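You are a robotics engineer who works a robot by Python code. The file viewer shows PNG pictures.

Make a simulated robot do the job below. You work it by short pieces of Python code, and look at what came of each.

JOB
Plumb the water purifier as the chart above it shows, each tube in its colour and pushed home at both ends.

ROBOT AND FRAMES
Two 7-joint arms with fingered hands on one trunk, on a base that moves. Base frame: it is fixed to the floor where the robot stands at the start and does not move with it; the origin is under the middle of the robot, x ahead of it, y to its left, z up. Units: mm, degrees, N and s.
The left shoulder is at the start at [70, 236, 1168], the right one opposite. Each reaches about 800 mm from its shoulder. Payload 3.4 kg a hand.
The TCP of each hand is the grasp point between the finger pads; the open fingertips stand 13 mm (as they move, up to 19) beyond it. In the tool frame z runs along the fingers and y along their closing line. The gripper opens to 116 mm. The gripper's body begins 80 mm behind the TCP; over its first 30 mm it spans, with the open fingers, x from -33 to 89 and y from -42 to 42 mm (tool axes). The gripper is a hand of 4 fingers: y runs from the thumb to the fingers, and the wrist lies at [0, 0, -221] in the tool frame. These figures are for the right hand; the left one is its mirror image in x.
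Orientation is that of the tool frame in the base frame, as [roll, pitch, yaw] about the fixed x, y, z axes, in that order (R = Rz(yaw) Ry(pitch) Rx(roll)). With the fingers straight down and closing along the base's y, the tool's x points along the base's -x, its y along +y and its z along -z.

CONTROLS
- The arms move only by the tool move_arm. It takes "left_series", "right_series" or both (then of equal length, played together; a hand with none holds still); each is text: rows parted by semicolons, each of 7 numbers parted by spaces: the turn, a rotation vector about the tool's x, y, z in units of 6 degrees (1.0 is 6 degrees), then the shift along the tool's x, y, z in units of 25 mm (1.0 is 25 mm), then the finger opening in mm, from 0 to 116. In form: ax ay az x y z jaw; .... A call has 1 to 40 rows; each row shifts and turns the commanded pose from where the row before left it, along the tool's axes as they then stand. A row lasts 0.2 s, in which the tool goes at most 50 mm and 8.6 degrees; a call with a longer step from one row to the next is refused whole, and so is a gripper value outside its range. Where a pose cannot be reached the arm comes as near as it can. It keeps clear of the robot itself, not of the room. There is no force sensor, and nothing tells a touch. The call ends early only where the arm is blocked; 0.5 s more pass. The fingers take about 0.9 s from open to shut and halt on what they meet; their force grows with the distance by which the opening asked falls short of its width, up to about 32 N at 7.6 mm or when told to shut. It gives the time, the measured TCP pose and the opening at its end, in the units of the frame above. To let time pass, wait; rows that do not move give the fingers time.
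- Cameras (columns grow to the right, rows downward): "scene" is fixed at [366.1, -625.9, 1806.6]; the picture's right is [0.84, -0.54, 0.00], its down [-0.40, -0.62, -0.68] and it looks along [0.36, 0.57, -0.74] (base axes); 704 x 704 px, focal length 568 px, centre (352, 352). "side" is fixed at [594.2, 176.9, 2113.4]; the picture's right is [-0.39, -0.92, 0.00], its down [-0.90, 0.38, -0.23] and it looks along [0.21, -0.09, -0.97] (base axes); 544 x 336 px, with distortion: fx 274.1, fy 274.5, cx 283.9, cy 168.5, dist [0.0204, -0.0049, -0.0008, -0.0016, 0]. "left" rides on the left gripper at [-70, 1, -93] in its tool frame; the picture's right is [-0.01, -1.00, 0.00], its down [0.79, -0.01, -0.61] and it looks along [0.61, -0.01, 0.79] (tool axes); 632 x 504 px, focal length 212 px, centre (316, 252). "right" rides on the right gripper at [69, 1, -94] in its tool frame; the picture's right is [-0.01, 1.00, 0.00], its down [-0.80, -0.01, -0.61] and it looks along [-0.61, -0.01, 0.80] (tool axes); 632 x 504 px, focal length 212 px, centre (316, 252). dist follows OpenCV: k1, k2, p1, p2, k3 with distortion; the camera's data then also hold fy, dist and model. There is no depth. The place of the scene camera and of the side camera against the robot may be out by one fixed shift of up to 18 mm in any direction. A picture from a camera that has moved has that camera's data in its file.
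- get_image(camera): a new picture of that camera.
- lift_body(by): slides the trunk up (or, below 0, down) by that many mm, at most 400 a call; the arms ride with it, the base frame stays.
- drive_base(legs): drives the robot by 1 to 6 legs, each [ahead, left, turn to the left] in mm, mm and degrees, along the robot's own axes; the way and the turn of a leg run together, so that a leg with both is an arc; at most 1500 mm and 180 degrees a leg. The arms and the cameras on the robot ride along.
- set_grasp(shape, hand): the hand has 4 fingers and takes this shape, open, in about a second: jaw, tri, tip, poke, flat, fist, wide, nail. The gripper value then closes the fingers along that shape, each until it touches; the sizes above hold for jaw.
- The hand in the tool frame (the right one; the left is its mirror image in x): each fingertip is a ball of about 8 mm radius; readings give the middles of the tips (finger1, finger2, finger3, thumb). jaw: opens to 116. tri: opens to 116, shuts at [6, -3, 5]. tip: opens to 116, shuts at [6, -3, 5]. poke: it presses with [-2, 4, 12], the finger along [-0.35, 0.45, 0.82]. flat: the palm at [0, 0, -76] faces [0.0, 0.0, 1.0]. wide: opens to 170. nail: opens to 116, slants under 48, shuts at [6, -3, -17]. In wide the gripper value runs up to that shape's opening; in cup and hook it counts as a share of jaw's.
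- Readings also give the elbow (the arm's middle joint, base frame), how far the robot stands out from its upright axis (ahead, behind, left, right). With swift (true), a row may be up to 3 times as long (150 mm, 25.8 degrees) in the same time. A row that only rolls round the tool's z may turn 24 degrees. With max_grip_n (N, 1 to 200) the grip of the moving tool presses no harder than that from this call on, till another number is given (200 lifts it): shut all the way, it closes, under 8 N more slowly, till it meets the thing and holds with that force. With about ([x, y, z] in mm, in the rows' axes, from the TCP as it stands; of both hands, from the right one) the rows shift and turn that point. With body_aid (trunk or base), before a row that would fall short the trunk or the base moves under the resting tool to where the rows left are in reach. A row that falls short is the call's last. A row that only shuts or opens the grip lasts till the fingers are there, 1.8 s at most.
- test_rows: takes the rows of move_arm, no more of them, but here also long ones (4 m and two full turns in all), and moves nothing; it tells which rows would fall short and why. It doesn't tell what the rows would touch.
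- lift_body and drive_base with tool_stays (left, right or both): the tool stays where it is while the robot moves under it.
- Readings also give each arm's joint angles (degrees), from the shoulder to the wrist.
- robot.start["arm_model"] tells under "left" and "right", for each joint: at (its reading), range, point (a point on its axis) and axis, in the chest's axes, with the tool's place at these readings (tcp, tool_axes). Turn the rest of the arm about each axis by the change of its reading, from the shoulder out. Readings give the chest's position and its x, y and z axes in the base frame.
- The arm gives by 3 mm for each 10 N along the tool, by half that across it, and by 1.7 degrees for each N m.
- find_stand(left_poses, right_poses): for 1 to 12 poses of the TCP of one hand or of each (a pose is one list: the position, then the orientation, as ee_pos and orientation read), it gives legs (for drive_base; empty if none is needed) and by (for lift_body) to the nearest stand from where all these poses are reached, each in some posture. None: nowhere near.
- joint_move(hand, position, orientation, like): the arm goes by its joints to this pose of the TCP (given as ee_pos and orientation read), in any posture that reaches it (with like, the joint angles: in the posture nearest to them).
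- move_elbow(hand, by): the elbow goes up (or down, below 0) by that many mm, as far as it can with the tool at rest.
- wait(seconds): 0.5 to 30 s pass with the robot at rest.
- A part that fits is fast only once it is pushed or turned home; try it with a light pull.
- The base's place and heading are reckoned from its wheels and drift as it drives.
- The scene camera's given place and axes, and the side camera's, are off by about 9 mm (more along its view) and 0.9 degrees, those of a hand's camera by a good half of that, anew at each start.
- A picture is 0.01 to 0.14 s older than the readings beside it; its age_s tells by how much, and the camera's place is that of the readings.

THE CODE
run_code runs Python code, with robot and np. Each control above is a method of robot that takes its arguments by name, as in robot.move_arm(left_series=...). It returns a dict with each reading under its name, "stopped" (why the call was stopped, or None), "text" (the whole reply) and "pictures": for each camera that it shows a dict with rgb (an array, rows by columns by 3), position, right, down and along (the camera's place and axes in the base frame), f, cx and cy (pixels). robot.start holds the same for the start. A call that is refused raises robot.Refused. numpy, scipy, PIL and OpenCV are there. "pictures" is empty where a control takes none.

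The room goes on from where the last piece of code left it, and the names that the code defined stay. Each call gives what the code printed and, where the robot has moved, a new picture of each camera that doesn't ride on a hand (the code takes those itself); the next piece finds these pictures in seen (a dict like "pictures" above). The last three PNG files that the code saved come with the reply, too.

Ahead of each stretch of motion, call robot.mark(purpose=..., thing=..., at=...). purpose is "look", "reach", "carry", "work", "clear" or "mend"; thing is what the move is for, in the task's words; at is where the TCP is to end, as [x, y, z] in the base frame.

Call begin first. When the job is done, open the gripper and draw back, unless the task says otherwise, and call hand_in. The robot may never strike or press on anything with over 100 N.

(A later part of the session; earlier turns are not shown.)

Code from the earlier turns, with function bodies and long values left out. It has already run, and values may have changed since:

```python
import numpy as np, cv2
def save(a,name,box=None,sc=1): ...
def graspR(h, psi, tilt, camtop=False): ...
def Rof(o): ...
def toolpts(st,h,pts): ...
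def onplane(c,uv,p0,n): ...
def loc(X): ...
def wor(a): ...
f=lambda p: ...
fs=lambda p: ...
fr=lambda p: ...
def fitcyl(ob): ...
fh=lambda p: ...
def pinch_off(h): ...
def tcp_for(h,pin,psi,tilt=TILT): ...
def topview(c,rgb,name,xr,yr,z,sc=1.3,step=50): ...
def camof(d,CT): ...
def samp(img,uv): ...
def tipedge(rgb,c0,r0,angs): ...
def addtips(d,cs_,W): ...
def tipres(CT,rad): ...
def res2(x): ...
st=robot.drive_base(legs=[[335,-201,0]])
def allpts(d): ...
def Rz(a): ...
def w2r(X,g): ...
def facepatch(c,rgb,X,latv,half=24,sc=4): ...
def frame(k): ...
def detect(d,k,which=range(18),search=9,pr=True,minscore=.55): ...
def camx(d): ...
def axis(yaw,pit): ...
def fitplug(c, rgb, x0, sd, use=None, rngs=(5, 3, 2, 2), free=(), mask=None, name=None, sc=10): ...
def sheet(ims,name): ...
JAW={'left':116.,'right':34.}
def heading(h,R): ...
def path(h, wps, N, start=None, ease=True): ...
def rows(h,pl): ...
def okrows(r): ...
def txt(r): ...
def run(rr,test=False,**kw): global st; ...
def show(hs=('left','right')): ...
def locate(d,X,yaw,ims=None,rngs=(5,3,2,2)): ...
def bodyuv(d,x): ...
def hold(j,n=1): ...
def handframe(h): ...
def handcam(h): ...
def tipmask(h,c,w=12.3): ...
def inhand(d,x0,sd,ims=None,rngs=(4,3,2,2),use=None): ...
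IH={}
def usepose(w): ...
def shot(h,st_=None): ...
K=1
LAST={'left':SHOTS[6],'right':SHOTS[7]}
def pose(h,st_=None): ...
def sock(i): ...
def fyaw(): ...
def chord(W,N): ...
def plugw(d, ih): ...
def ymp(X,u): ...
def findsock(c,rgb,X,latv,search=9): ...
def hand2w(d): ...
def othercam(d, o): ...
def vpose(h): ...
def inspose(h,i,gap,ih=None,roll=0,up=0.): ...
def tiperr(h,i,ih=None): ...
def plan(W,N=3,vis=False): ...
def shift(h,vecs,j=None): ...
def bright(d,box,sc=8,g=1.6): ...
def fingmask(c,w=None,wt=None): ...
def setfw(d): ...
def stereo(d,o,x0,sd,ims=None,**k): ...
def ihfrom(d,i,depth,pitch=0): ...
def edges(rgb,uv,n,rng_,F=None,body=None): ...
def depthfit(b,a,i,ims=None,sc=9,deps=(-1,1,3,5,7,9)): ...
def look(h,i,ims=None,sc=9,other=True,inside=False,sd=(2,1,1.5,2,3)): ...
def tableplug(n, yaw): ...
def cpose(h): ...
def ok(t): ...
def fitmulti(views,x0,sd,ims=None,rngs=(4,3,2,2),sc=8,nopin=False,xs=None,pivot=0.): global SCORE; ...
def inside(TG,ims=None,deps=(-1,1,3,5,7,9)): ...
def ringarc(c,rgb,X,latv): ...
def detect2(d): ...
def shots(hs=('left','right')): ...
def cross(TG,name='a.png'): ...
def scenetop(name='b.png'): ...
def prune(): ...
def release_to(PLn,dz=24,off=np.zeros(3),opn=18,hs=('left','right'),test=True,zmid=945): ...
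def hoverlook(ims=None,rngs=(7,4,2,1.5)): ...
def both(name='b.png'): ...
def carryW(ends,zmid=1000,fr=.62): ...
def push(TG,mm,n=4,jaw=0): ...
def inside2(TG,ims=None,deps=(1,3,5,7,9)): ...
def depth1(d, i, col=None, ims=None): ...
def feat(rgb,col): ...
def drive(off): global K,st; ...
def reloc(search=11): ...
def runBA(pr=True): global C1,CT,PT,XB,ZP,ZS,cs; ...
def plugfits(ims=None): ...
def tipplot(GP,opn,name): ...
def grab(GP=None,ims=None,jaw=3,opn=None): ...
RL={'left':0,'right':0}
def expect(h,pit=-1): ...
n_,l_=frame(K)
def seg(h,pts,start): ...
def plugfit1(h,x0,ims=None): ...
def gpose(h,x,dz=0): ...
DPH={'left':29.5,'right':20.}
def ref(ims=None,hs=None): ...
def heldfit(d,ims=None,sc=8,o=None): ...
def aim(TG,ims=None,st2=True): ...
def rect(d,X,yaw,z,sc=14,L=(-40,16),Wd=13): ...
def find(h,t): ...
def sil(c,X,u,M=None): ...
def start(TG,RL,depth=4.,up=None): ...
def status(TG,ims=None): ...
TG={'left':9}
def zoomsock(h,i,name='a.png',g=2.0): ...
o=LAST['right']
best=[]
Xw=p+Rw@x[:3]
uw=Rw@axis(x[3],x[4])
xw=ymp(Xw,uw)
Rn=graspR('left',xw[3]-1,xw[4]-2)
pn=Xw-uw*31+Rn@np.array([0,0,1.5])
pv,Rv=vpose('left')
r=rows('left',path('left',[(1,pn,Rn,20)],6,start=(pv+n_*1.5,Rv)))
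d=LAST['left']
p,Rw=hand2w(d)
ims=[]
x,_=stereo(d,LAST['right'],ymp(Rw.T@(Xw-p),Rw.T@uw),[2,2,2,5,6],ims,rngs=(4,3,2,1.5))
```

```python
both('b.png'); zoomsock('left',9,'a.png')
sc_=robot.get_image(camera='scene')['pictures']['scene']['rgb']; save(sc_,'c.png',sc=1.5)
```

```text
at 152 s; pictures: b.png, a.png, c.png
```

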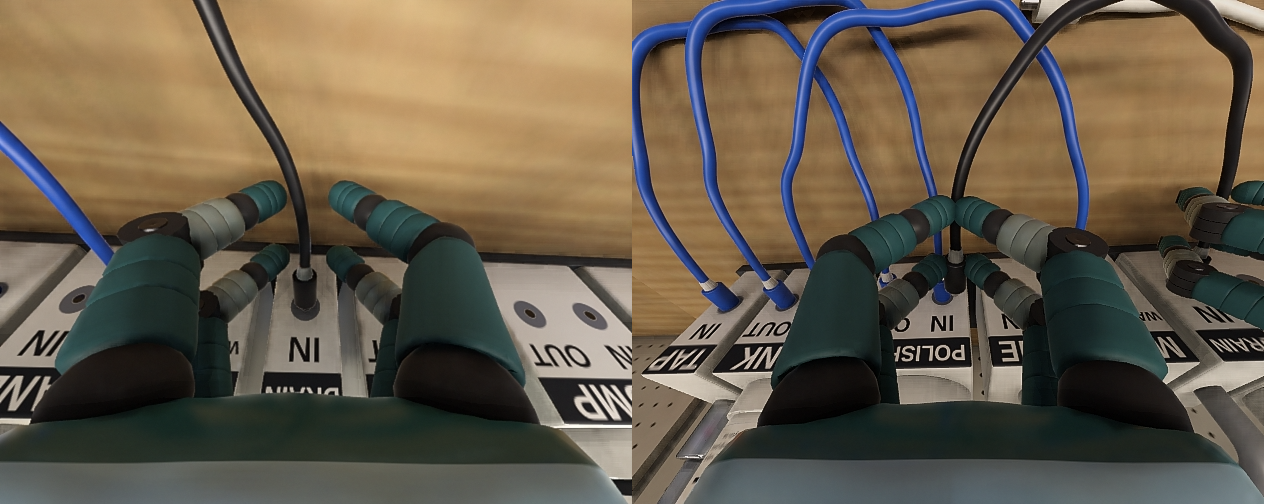

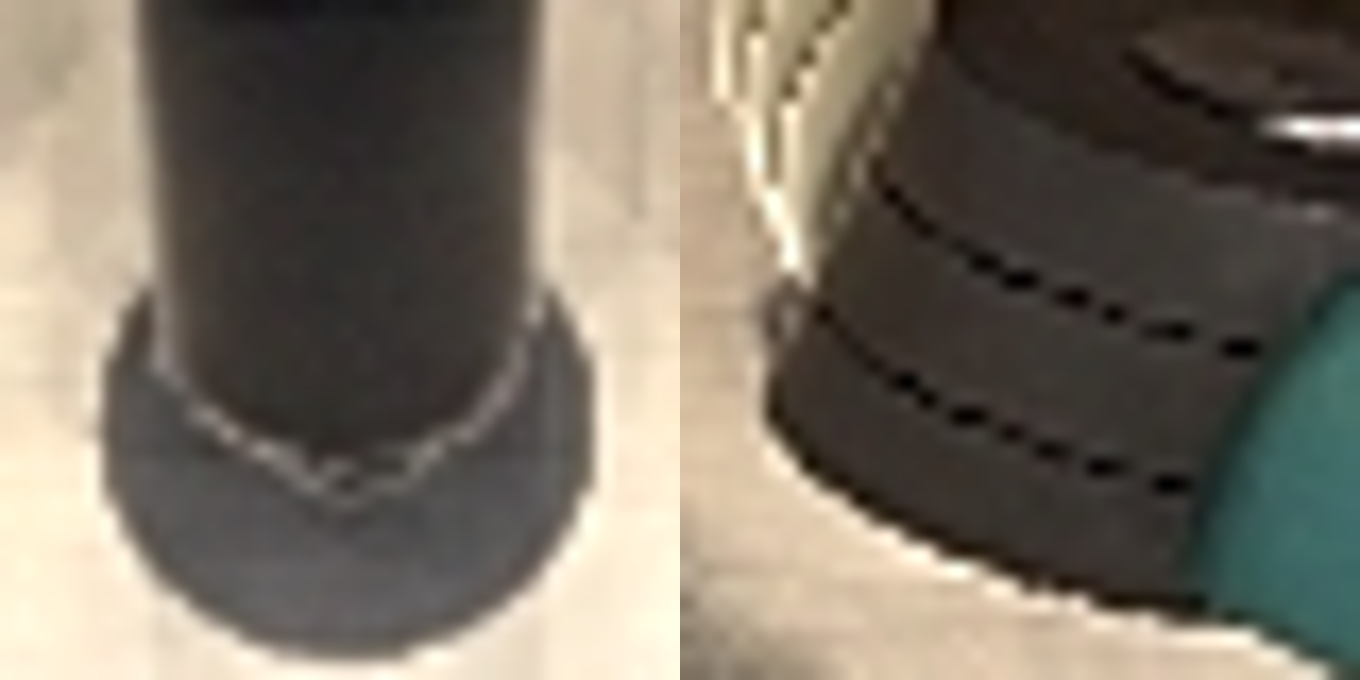

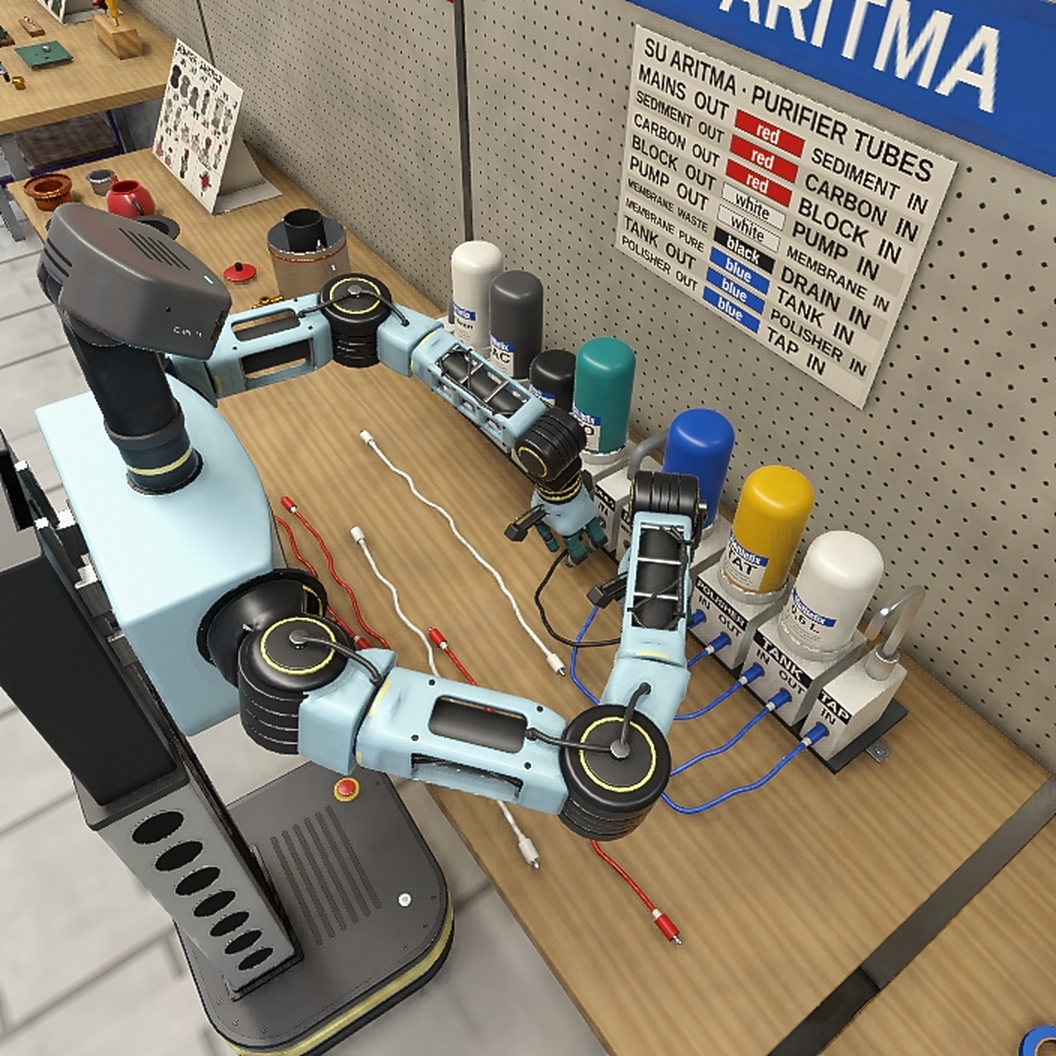

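```python
p,Rw=hand2w(LAST['left'])
v=Rw@np.array([1.0,-2.1,4.8]); print(v)
robot.mark(purpose='mend',thing='black tube, plug in DRAIN IN',at=[float(a) for a in np.array(st['left_ee_pos'])+v])
run({'left':np.r_[shift('left',[v/2,v/2,v*0]),hold(0)]})
d=shot('left'); o=shot('right'); ims=[]
best=[]
for pit in (-6,-3,0):
    xx,_=stereo(d,None,[30,0,0,0,-3],[1.5,1,2,4,4],None,rngs=(2,2,1.5),nopin=True,xs=[30,0,1.5+29.5*np.radians(pit),0,pit]); best.append((SCORE,xx)); print(xx,SCORE)
best.sort(key=lambda t:-t[0])
x,_=stereo(d,None,[30,0,0,0,-3],[1.5,1,2,4,4],ims,rngs=(1.5,),nopin=True,xs=best[0][1],sc=8); print(x,tiperr('left',9,x),d['tips'])
ims.append(bright(d,(230,170,390,330),4,1.8)); sheet(ims,'a.png'); show(['left'])
```

```text
[ 0.26 -2.08  4.91]
[31.3   0.13 -0.51  0.13 -2.26] 30.50665210614744
[31.3   0.13 -0.51  0.13 -2.26] 30.50785308553077
[31.3   0.13 -0.51  0.13 -2.26] 30.529638709957283
[31.3   0.13 -0.51  0.13 -2.26] [ 4.18  0.62 -1.25  2.63  9.12] [[-19.5  11.9   6.4]
 [ 18.6   9.5   4.6]
 [ 18.1 -10.3   4.7]
 [-19.5  -6.7   5.9]]
left pinch [868.2   10.85 891.86] head/tilt [ 6.41 11.88] roll 0.02 w 0.1 q [  91    4 -102   77   82  -77  -10]
at 154 s; pictures: scene, side, a.png
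```

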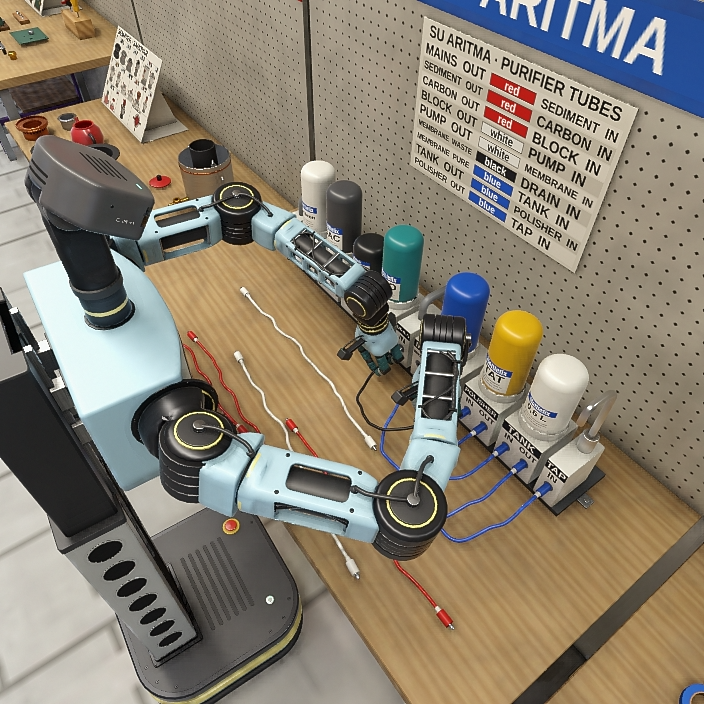

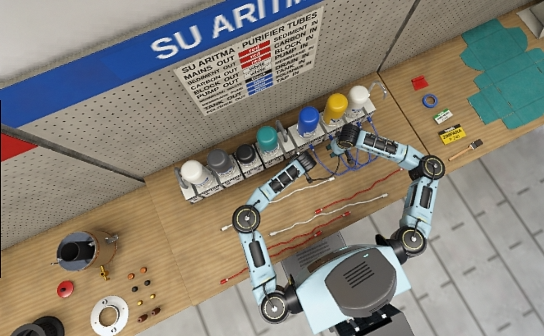

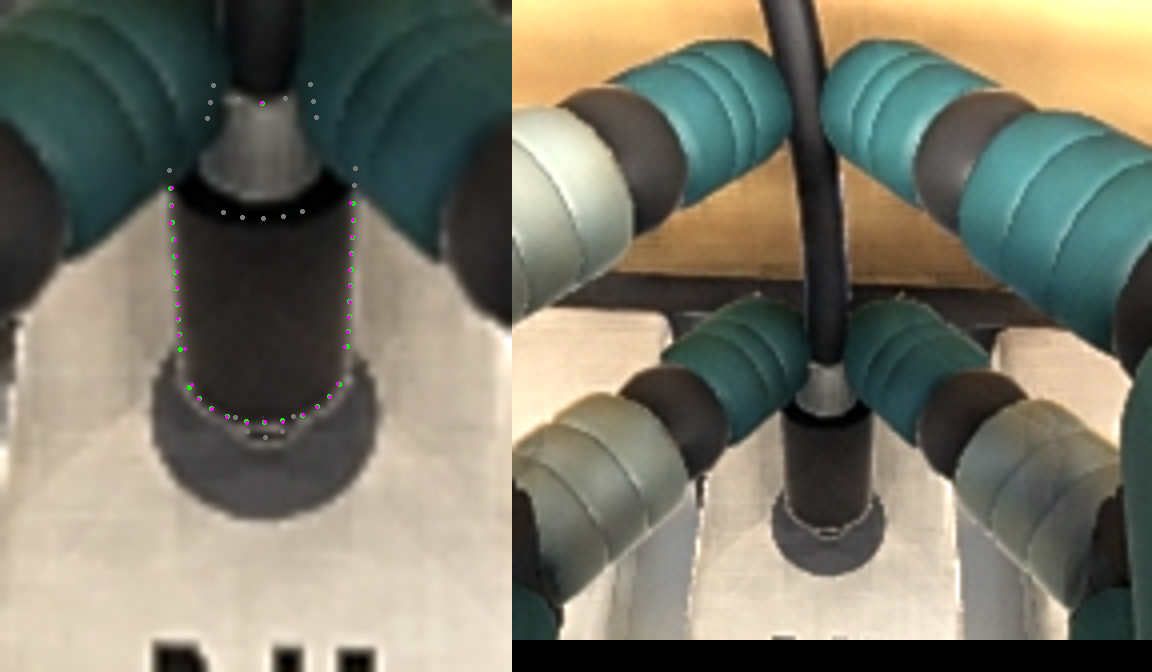

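```python
d=LAST['left']; n_,l_=frame(K)
x=np.array([30.0,.13,.5,.13,-2.3]); print(tiperr('left',9,x)); IH['left']=x
p1,R1=inspose('left',9,-3.2,up=.5); p2,R2=inspose('left',9,-(8.8+5.5+.5),up=.5)
p1=p1-l_*.0; print(p1,p2,heading('left',R2),vpose('left')[0])
rr={'left':np.r_[seg('left',[(p1,R1,3,0),(p2,R2,4,0)],vpose('left')),hold(0)]}
t=run(rr,test=True)
if ok(t):
    robot.mark(purpose='work',thing='black tube, plug into DRAIN IN',at=[float(a) for a in p2-R2@pinch_off('left')])
    run(rr); ims=[]; e=inside2({'left':9},ims); dd=depth1(LAST['left'],9,ims=ims); print(dd); ims.append(bright(LAST['left'],(230,170,390,330),4,1.8)); sheet(ims,'a.png')
```

```text
[ 2.71  0.56 -0.52  2.63  9.08]
[867.83  12.04 898.16] [879.4   12.83 898.16] (np.float64(3.75290646960803), np.float64(3.299992783932104)) [868.2   10.85 891.86]
test: every row is in reach
left fingertips at the last pose, as now bent (base frame): [[842.0, -1.0, 897.0], [880.0, 3.0, 900.0], [878.0, 21.0, 899.0], [841.0, 16.0, 896.0]]
left ih [29.44  1.02  0.13  1.01 -0.84] score 17 tip [ 9.26 -0.03 -0.14  0.71  1.66] pinch to face 29.1 tips [10.7  8.4 -8.4 -6.7] pitch -0.0013
8.264643745751327
at 160 s; pictures: scene, side, a.png
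```

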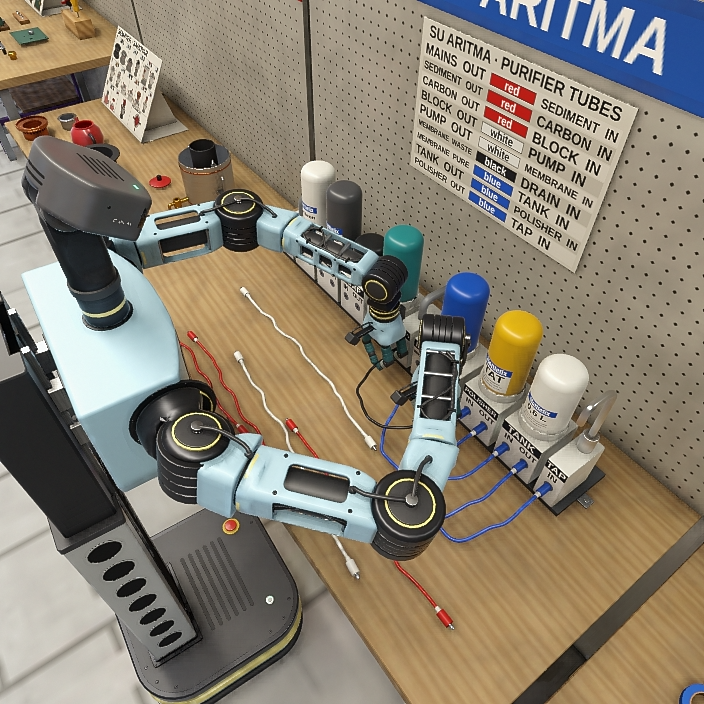

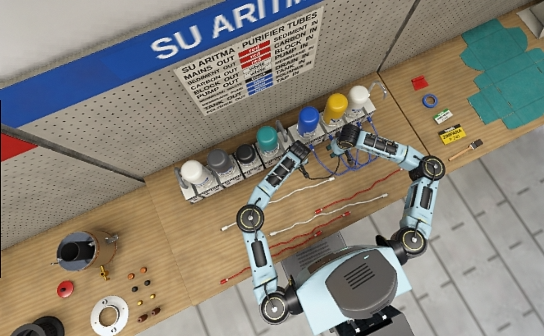

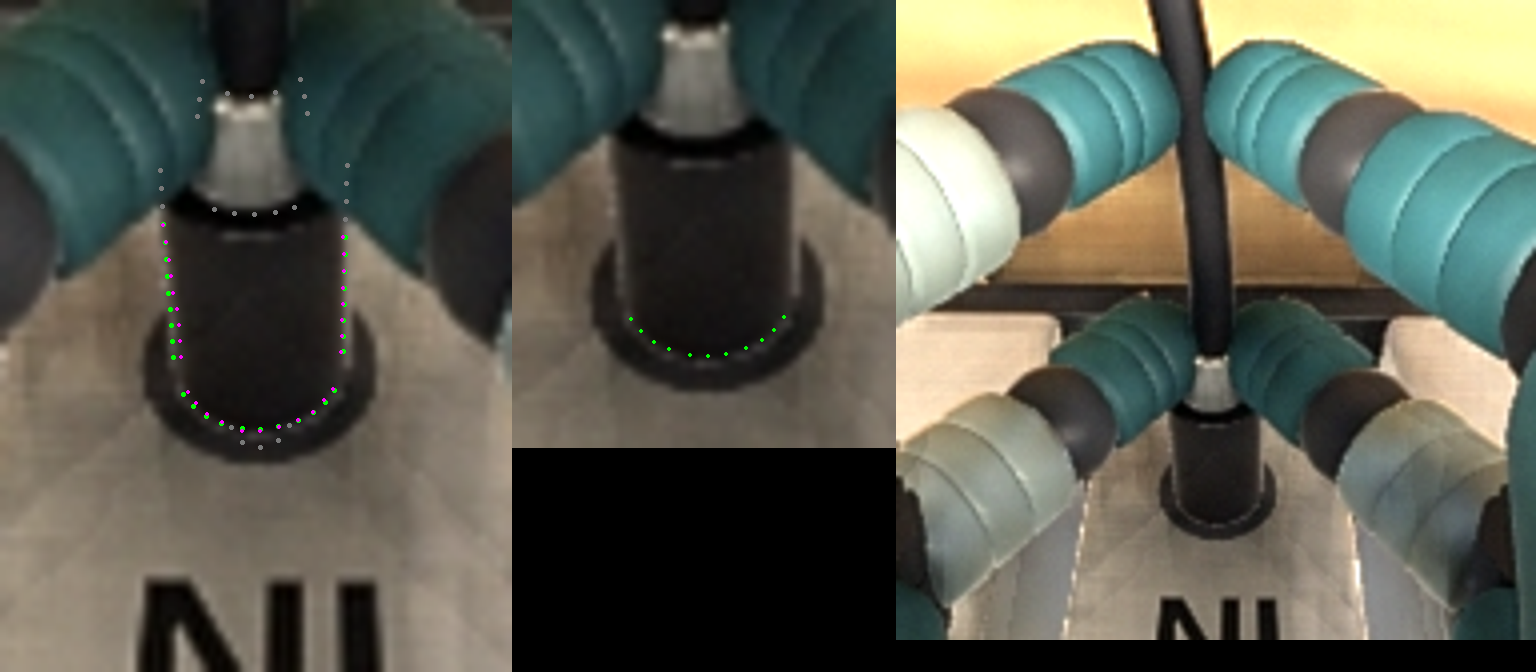

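```python
robot.mark(purpose='work',thing='black tube, light pull at DRAIN IN',at=[float(a) for a in np.array(st['left_ee_pos'])-n_*7.5])
push({'left':9},-7.5,n=3)
ims=[]; e=inside2({'left':9},ims); dd=depth1(LAST['left'],9,ims=ims); print(dd); ims.append(bright(LAST['left'],(230,170,390,330),4,1.8)); sheet(ims,'a.png')
```

```text
left ih [30.53  0.94  0.12  1.07 -1.82] score 17 tip [ 9.03  0.13 -0.11  0.96  1.02] pinch to face 30.5 tips [10.7  8.4 -8.4 -6.7] pitch -0.0038
8.28542224997905
at 162 s; pictures: scene, side, a.png
```

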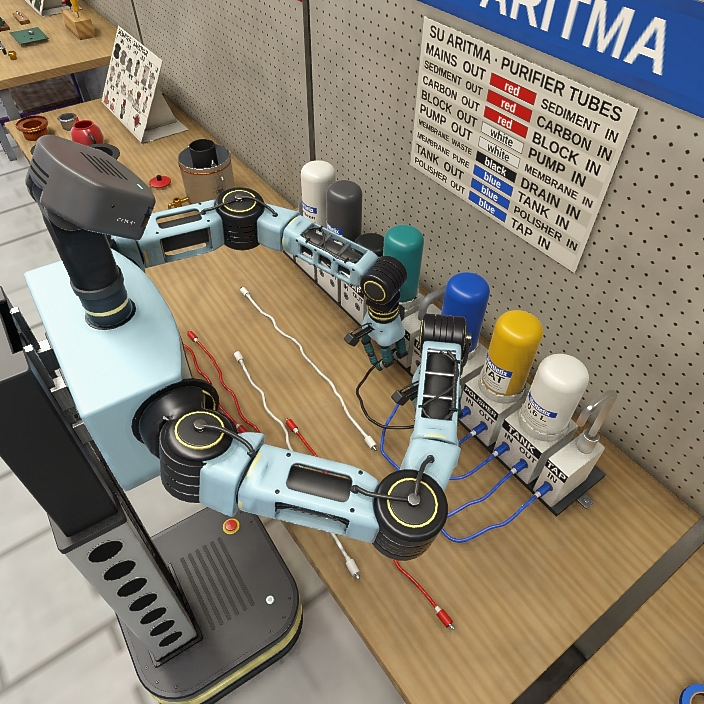

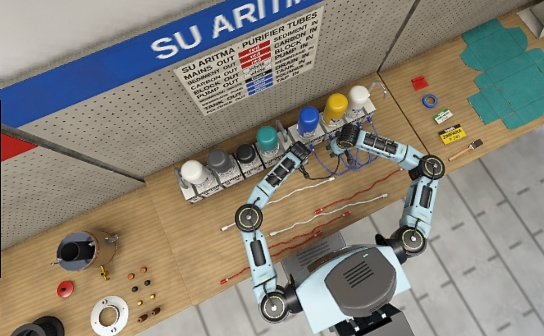

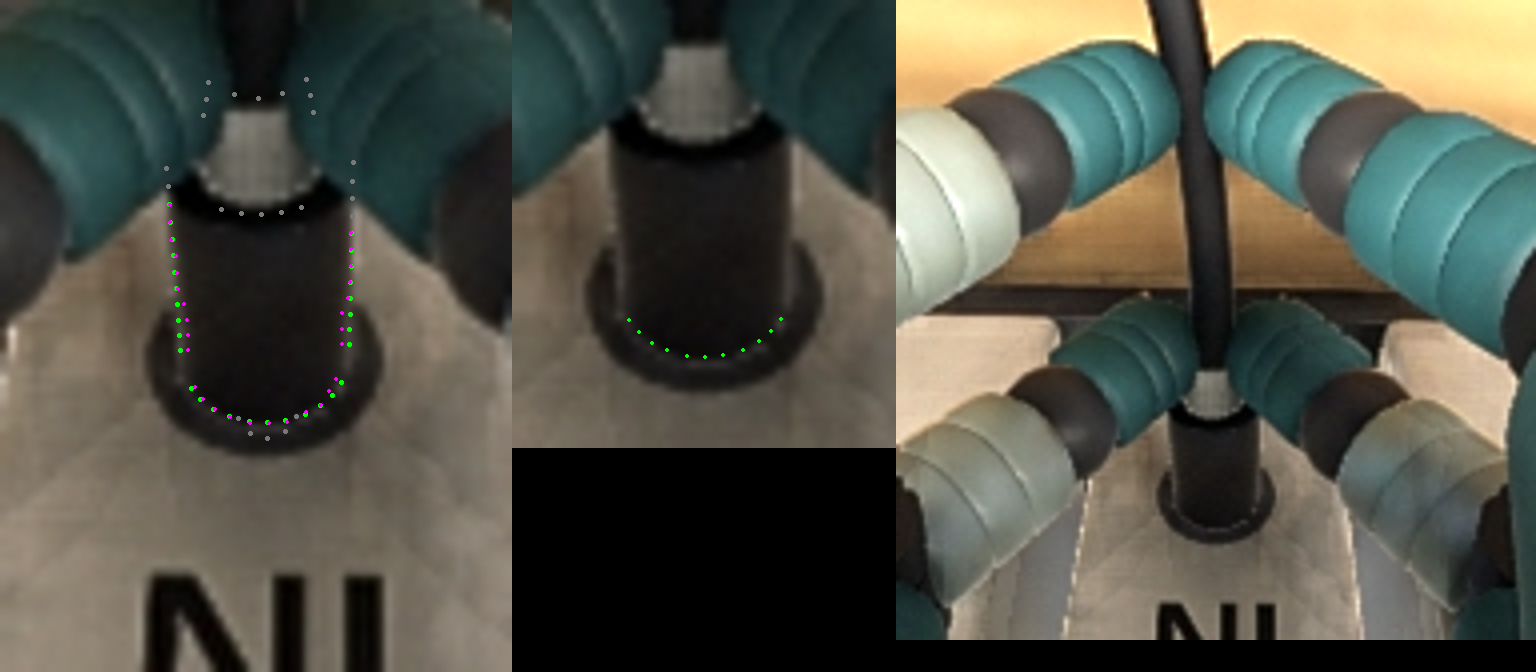

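```python
n_,l_=frame(K)
shots(); ims=[]
xr,_=heldfit(LAST['right'],ims); print(xr,SCORE); IH['right']=xr
pL,RL_=vpose('left'); pR,RR_=vpose('right')
e,E=inspose('right',10,11,up=2.5); print(e,heading('right',E))
ob=np.array([850,141,925.]); OB=graspR('left',8,3)
JAW['left']=20
W={'left':[(.25,pL+RL_@np.array([0,0,-30])-n_*8,RL_,20),(1,ob,OB,20)],
   'right':[(.25,pR+[0,8,2],RR_,6),(.72,np.array([856,e[1]-24,927]),graspR('right',3,4),6),(1,e,E,6)]}
rr=plan(W,11,vis=True); rr['left']=np.r_[hold(20),rr['left']]; rr['right']=np.r_[hold(6),rr['right']]
print([np.round(a[0][1]-b[0][1]) for a,b in zip(path('left',W['left'],11),path('right',W['right'],11))])
t=run(rr,test=True); sheet(ims,'a.png')
```

```text
[17.76 -0.11 -0.81 -0.14 -1.4 ] 20.668124398553196
[869.68 -44.76 899.42] (np.float64(4.02232810879897), np.float64(4.396043366039491))
[np.float64(189.0), np.float64(189.0), np.float64(187.0), np.float64(183.0), np.float64(174.0), np.float64(156.0), np.float64(139.0), np.float64(133.0), np.float64(143.0), np.float64(158.0), np.float64(174.0), np.float64(186.0)]
test: every row is in reach
left fingertips at the last pose, as now bent (base frame): [[812.0, 125.0, 923.0], [849.0, 133.0, 926.0], [847.0, 150.0, 925.0], [810.0, 142.0, 922.0]]
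right fingertips at the last pose, as now bent (base frame): [[830.0, -42.0, 900.0], [867.0, -33.0, 901.0], [869.0, -57.0, 901.0], [831.0, -56.0, 900.0]]
at 170 s; pictures: scene, side, a.png
```

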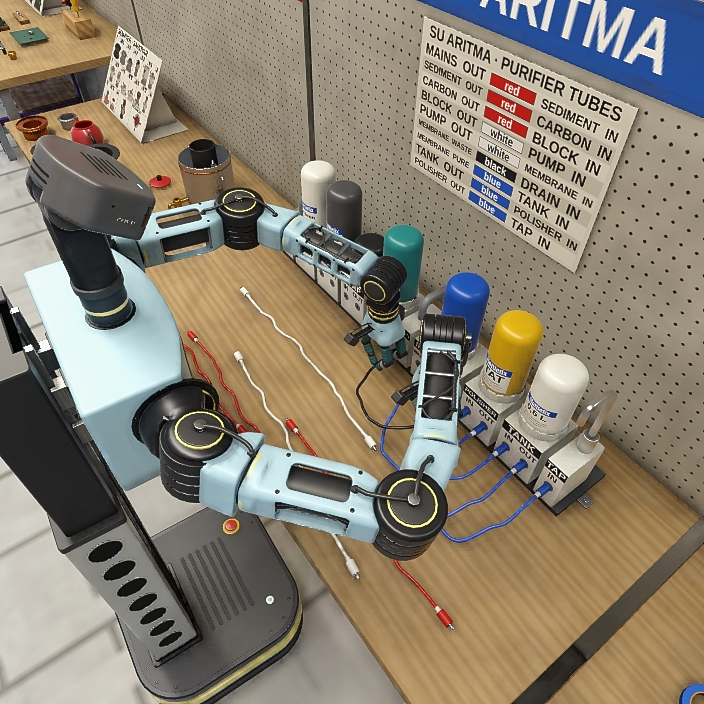

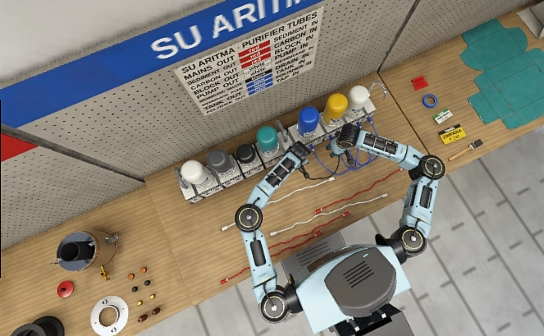

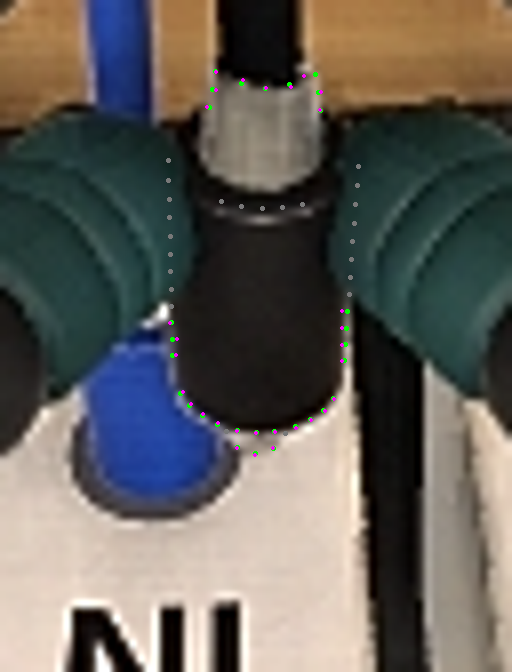

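```python
W={'left':[(.2,pL+RL_@np.array([0,0,-30])-n_*8,RL_,20),(.74,ob+[0,-8,0],OB,20),(1,ob,OB,20)],
   'right':[(.2,pR+[0,5,2],RR_,6),(.74,np.array([856,e[1]-24,927]),graspR('right',3,4),6),(1,e,E,6)]}
rr=plan(W,11,vis=True); rr['left']=np.r_[hold(20),rr['left']]; rr['right']=np.r_[hold(6),rr['right']]
print(len(rr['left']),[int(a[0][1]-b[0][1]) for a,b in zip(path('left',W['left'],11),path('right',W['right'],11))])
t=run(rr,test=True)
if ok(t):
    robot.mark(purpose='carry',thing='black tube, plug to MEMBRANE WASTE',at=[float(a) for a in e-E@pinch_off('right')])
    run(rr); prune(); shots(); ims=[]; TG={'right':10}; aim(TG,ims); sheet(ims,'a.png'); both(); show()
```

```text
12 [189, 188, 186, 183, 184, 192, 201, 204, 198, 192, 188, 185]
test: every row is in reach
left fingertips at the last pose, as now bent (base frame): [[812.0, 125.0, 923.0], [849.0, 133.0, 926.0], [847.0, 150.0, 925.0], [810.0, 143.0, 922.0]]
right fingertips at the last pose, as now bent (base frame): [[830.0, -42.0, 900.0], [868.0, -33.0, 901.0], [869.0, -57.0, 901.0], [831.0, -56.0, 900.0]]
right ih [17.62 -0.3  -0.7  -0.08 -2.23] [17.62 -0.3  -0.7  -0.08 -2.23] score 21/24 tip [-11.71   0.47   0.72   0.01   1.53] socks ['s6', 's7', 's10', 's13', 's14'] tips [  5.7  11.6 -11.   -7.2] [2.  3.7 4.1 2. ]
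left pinch [847.99 141.56 925.53] head/tilt [8.17 3.02] roll 0.22 w 20.5 q [ 94  29 -98  94  90 -83 -18]
right pinch [869.59 -44.04 900.13] head/tilt [3.97 4.29] roll 0.45 w 10.2 q [ 77  30 -81  91  76 -90 -34]
at 178 s; pictures: scene, side, a.png, b.png
```

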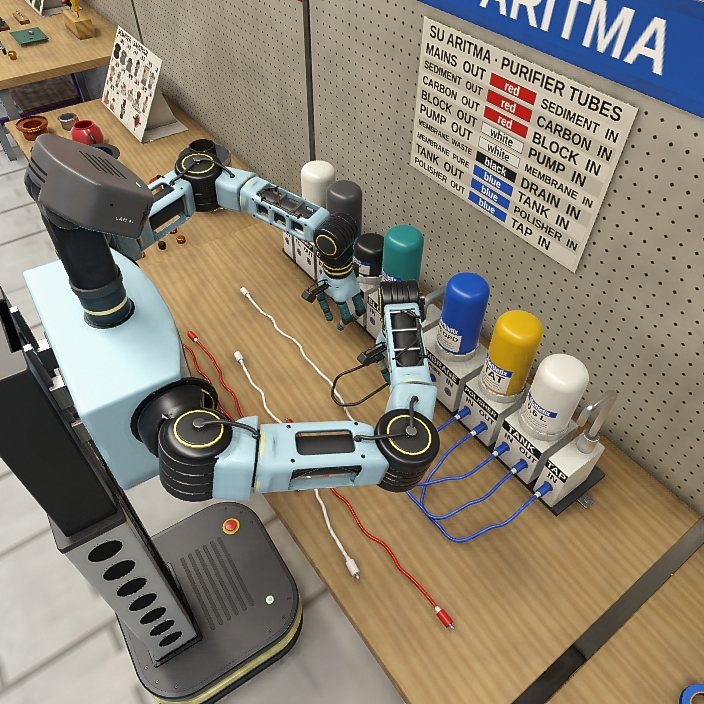

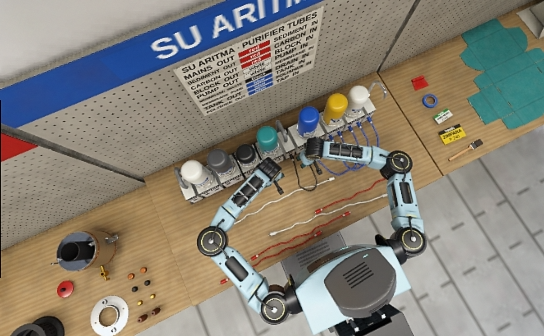

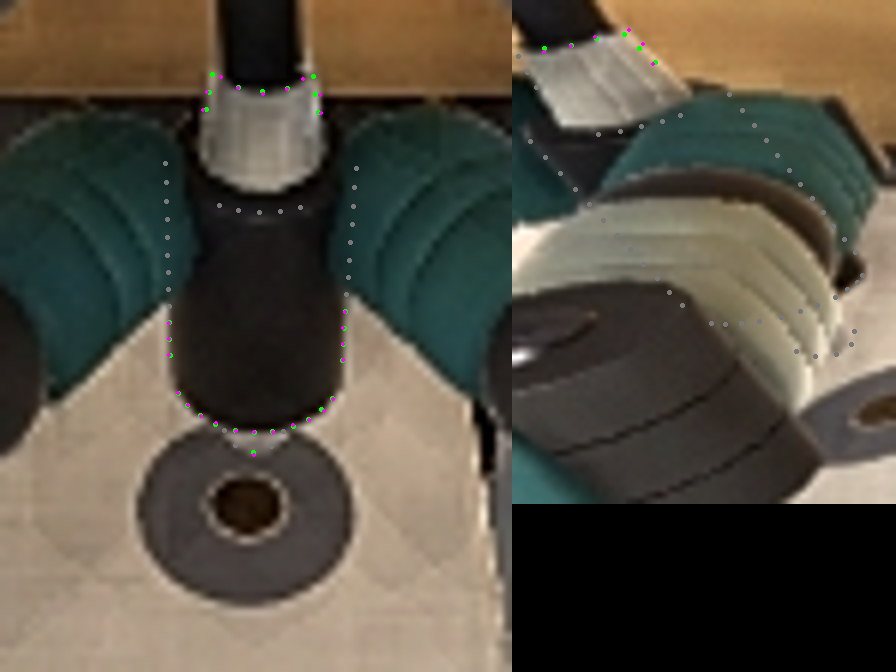

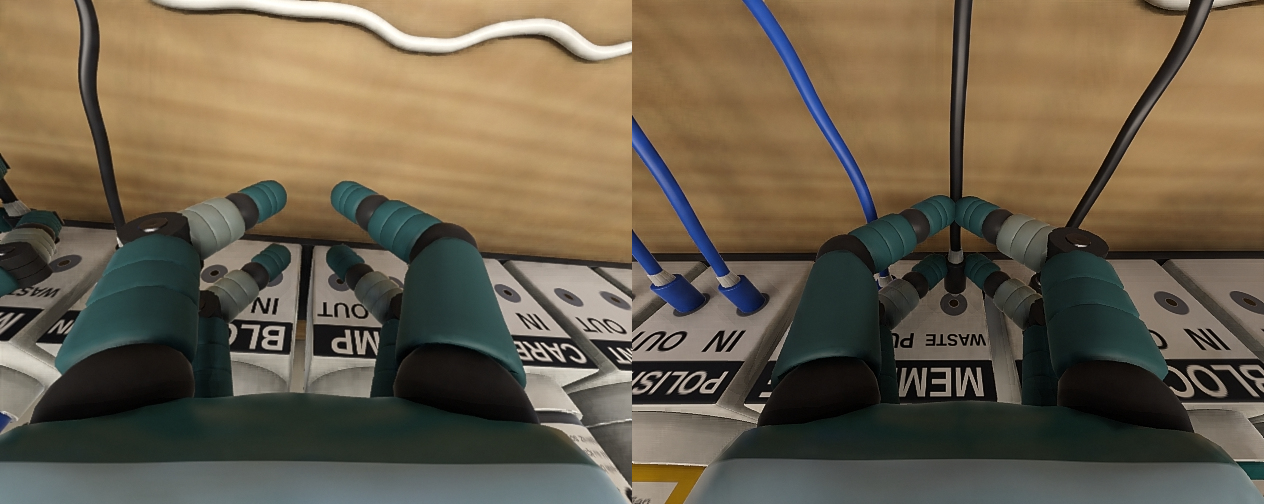

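```python
RL={'left':0,'right':0}
p2,R2=inspose('right',10,-6,up=2)
robot.mark(purpose='work',thing='black tube, plug into MEMBRANE WASTE',at=[float(a) for a in p2-R2@pinch_off('right')])
start(TG,RL,depth=6,up={'right':2}); ims=[]; e=inside2(TG,ims); print(depth1(LAST['right'],10,ims=ims)); ims.append(bright(LAST['right'],(240,170,400,330),4,1.8)); sheet(ims,'a.png'); show(['right'])
```

```text
right ih [17.22 -0.07 -1.31  0.58 -3.31] score 17 tip [ 2.71  0.11 -0.61  0.81  0.85] pinch to face 23.6 tips [  5.7  11.6 -11.   -7.2] pitch -0.0018
1.4915101490780684
right pinch [884.04 -44.41 899.91] head/tilt [4.14 4.7 ] roll -0.23 w 10.2 q [ 78  28 -81  86  75 -90 -36]
at 180 s; pictures: scene, side, a.png
```

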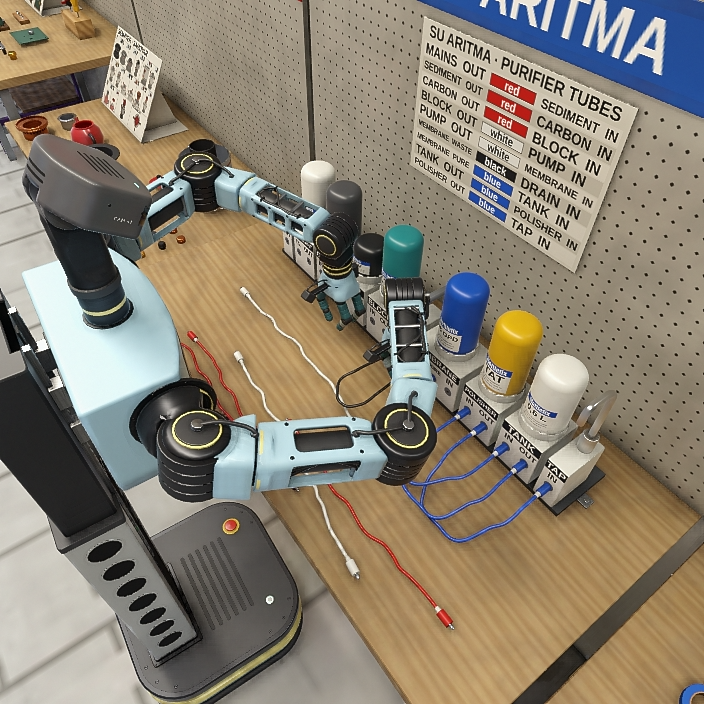

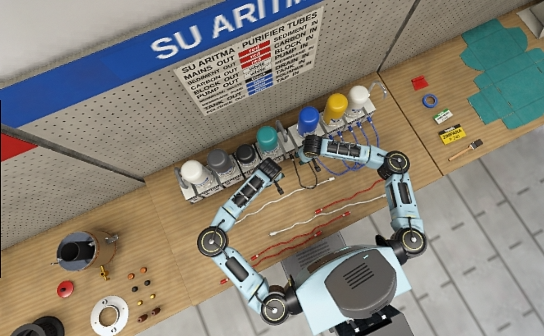

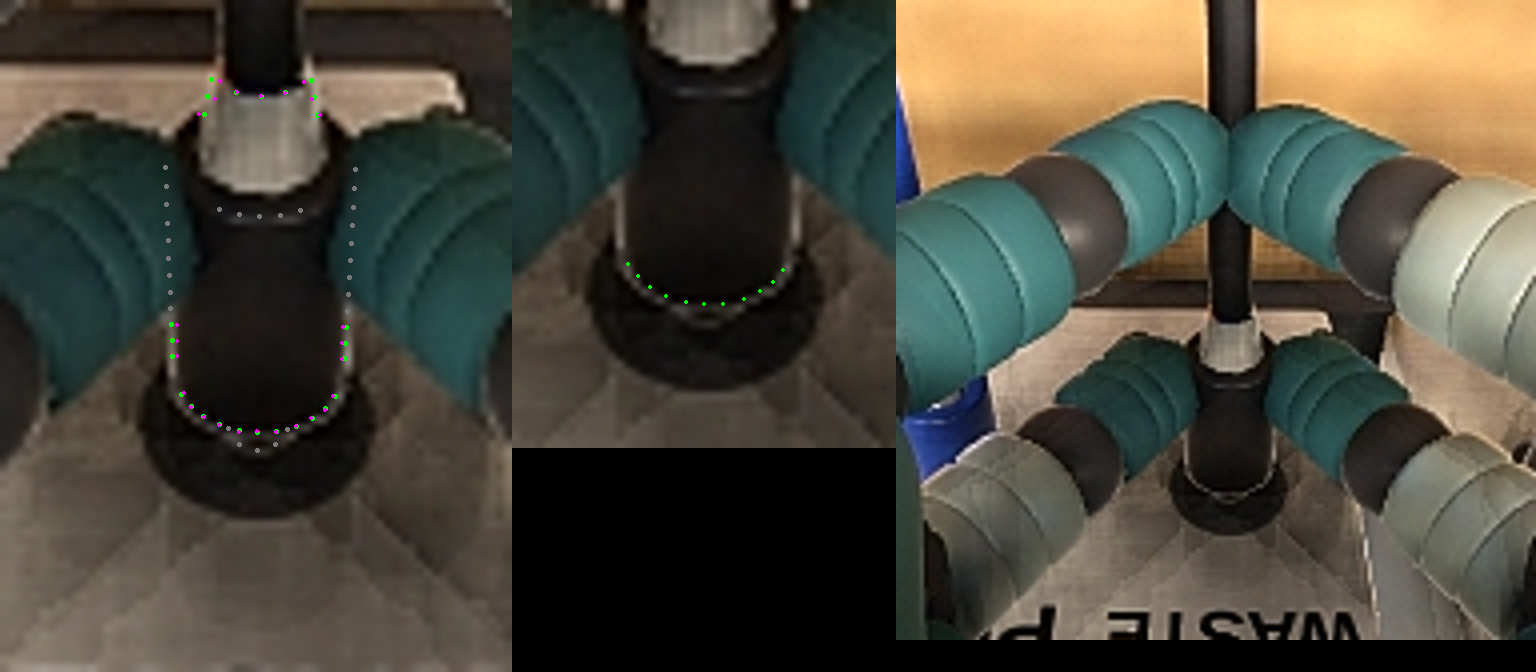

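```python
robot.mark(purpose='work',thing='black tube, plug into MEMBRANE WASTE',at=[float(a) for a in np.array(st['right_ee_pos'])+n_*7])
push(TG,8.5,n=4,jaw=0)
ims=[]; e=inside2(TG,ims); print(depth1(LAST['right'],10,ims=ims)); ims.append(bright(LAST['right'],(240,170,400,330),4,1.8)); sheet(ims,'a.png'); show(['right'])
```

```text
right ih [16.36 -0.65 -0.8  -0.35 -3.34] score 13 tip [ 7.93 -0.17  0.22 -0.15  0.77] pinch to face 17.4 tips [  5.7  11.6 -11.   -7.4] pitch 0.0
7.932296585232407
right pinch [890.16 -42.95 900.38] head/tilt [4.08 4.65] roll -0.17 w 9.4 q [ 78  26 -81  84  75 -90 -38]
at 181 s; pictures: scene, side, a.png
```

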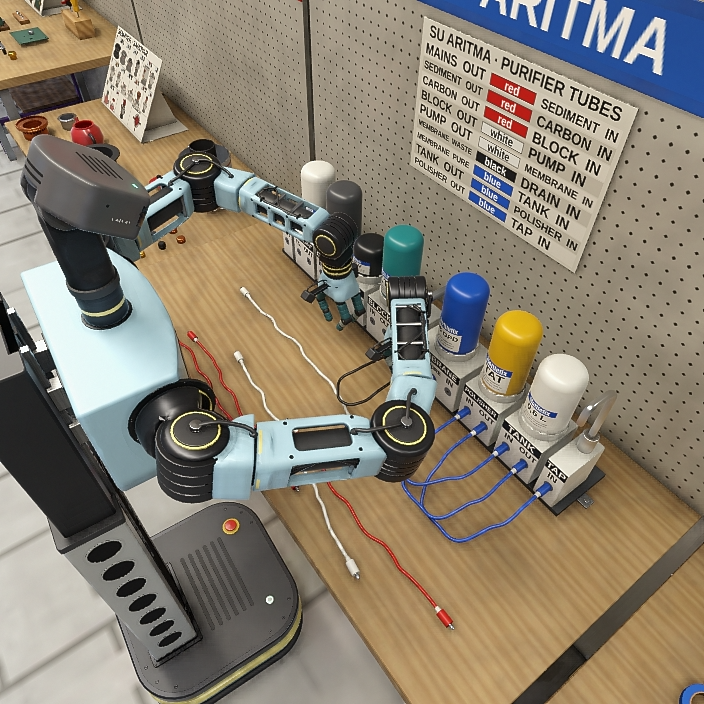

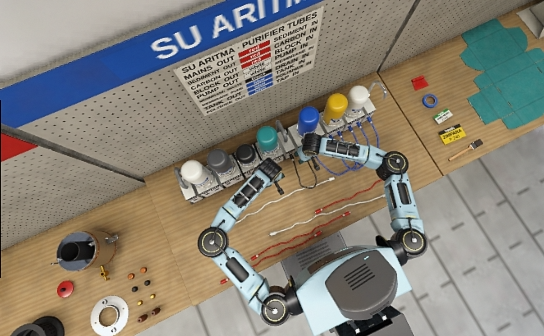

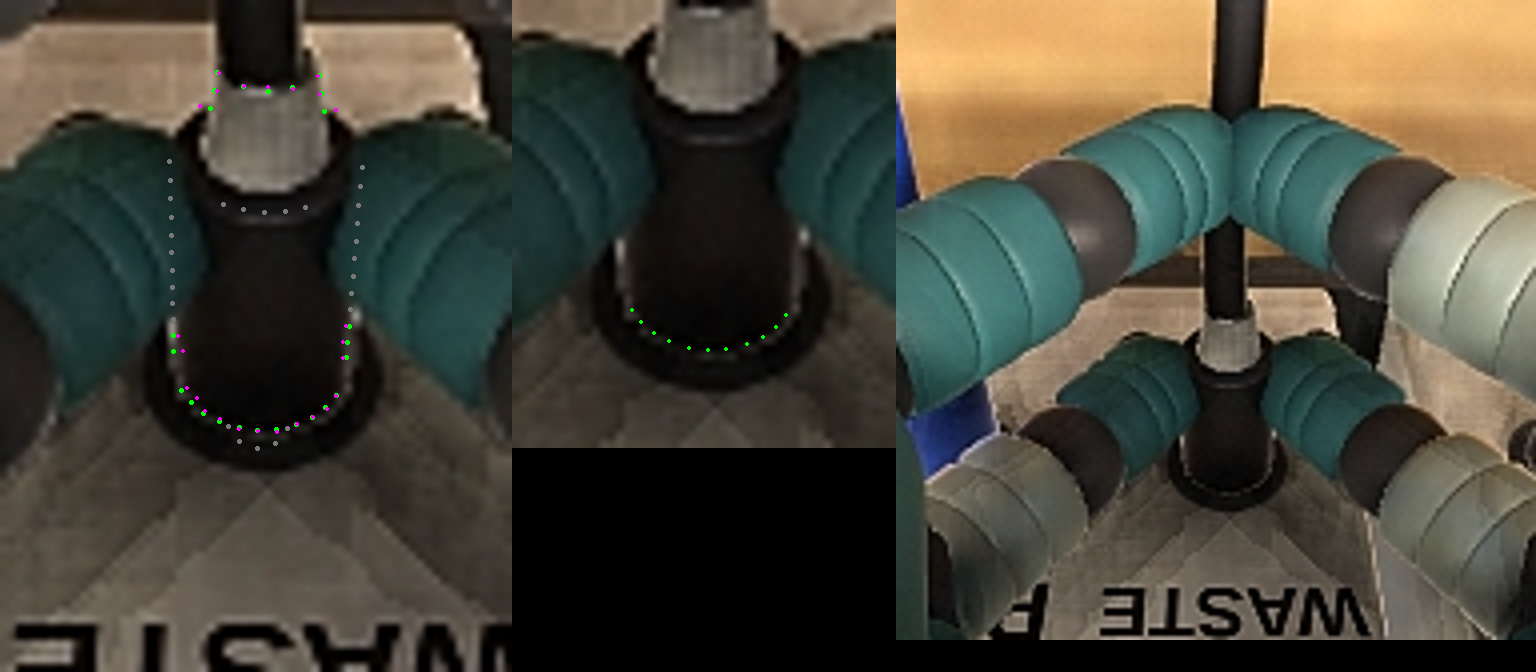

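```python
robot.mark(purpose='work',thing='black tube, light pull at MEMBRANE WASTE',at=[float(a) for a in np.array(st['right_ee_pos'])-n_*2])
push(TG,-7.5,n=3,jaw=0)
ims=[]; e=inside2(TG,ims); print(depth1(LAST['right'],10,ims=ims)); ims.append(bright(LAST['right'],(240,170,400,330),4,2.6)); sheet(ims,'a.png'); show(['right'])
sc_=scenetop('b.png')
```

```text
right ih [17.59 -0.64 -1.07 -0.35 -3.3 ] score 14 tip [ 8.29 -0.22 -0.11 -0.18  1.12] pinch to face 18.3 tips [  5.7  11.6 -11.   -7.4] pitch -0.0035
7.647978503362844
right pinch [888.97 -42.81 899.34] head/tilt [4.09 4.89] roll -0.05 w 9.4 q [ 78  28 -81  86  74 -90 -36]
at 182 s; pictures: scene, side, a.png, b.png
```

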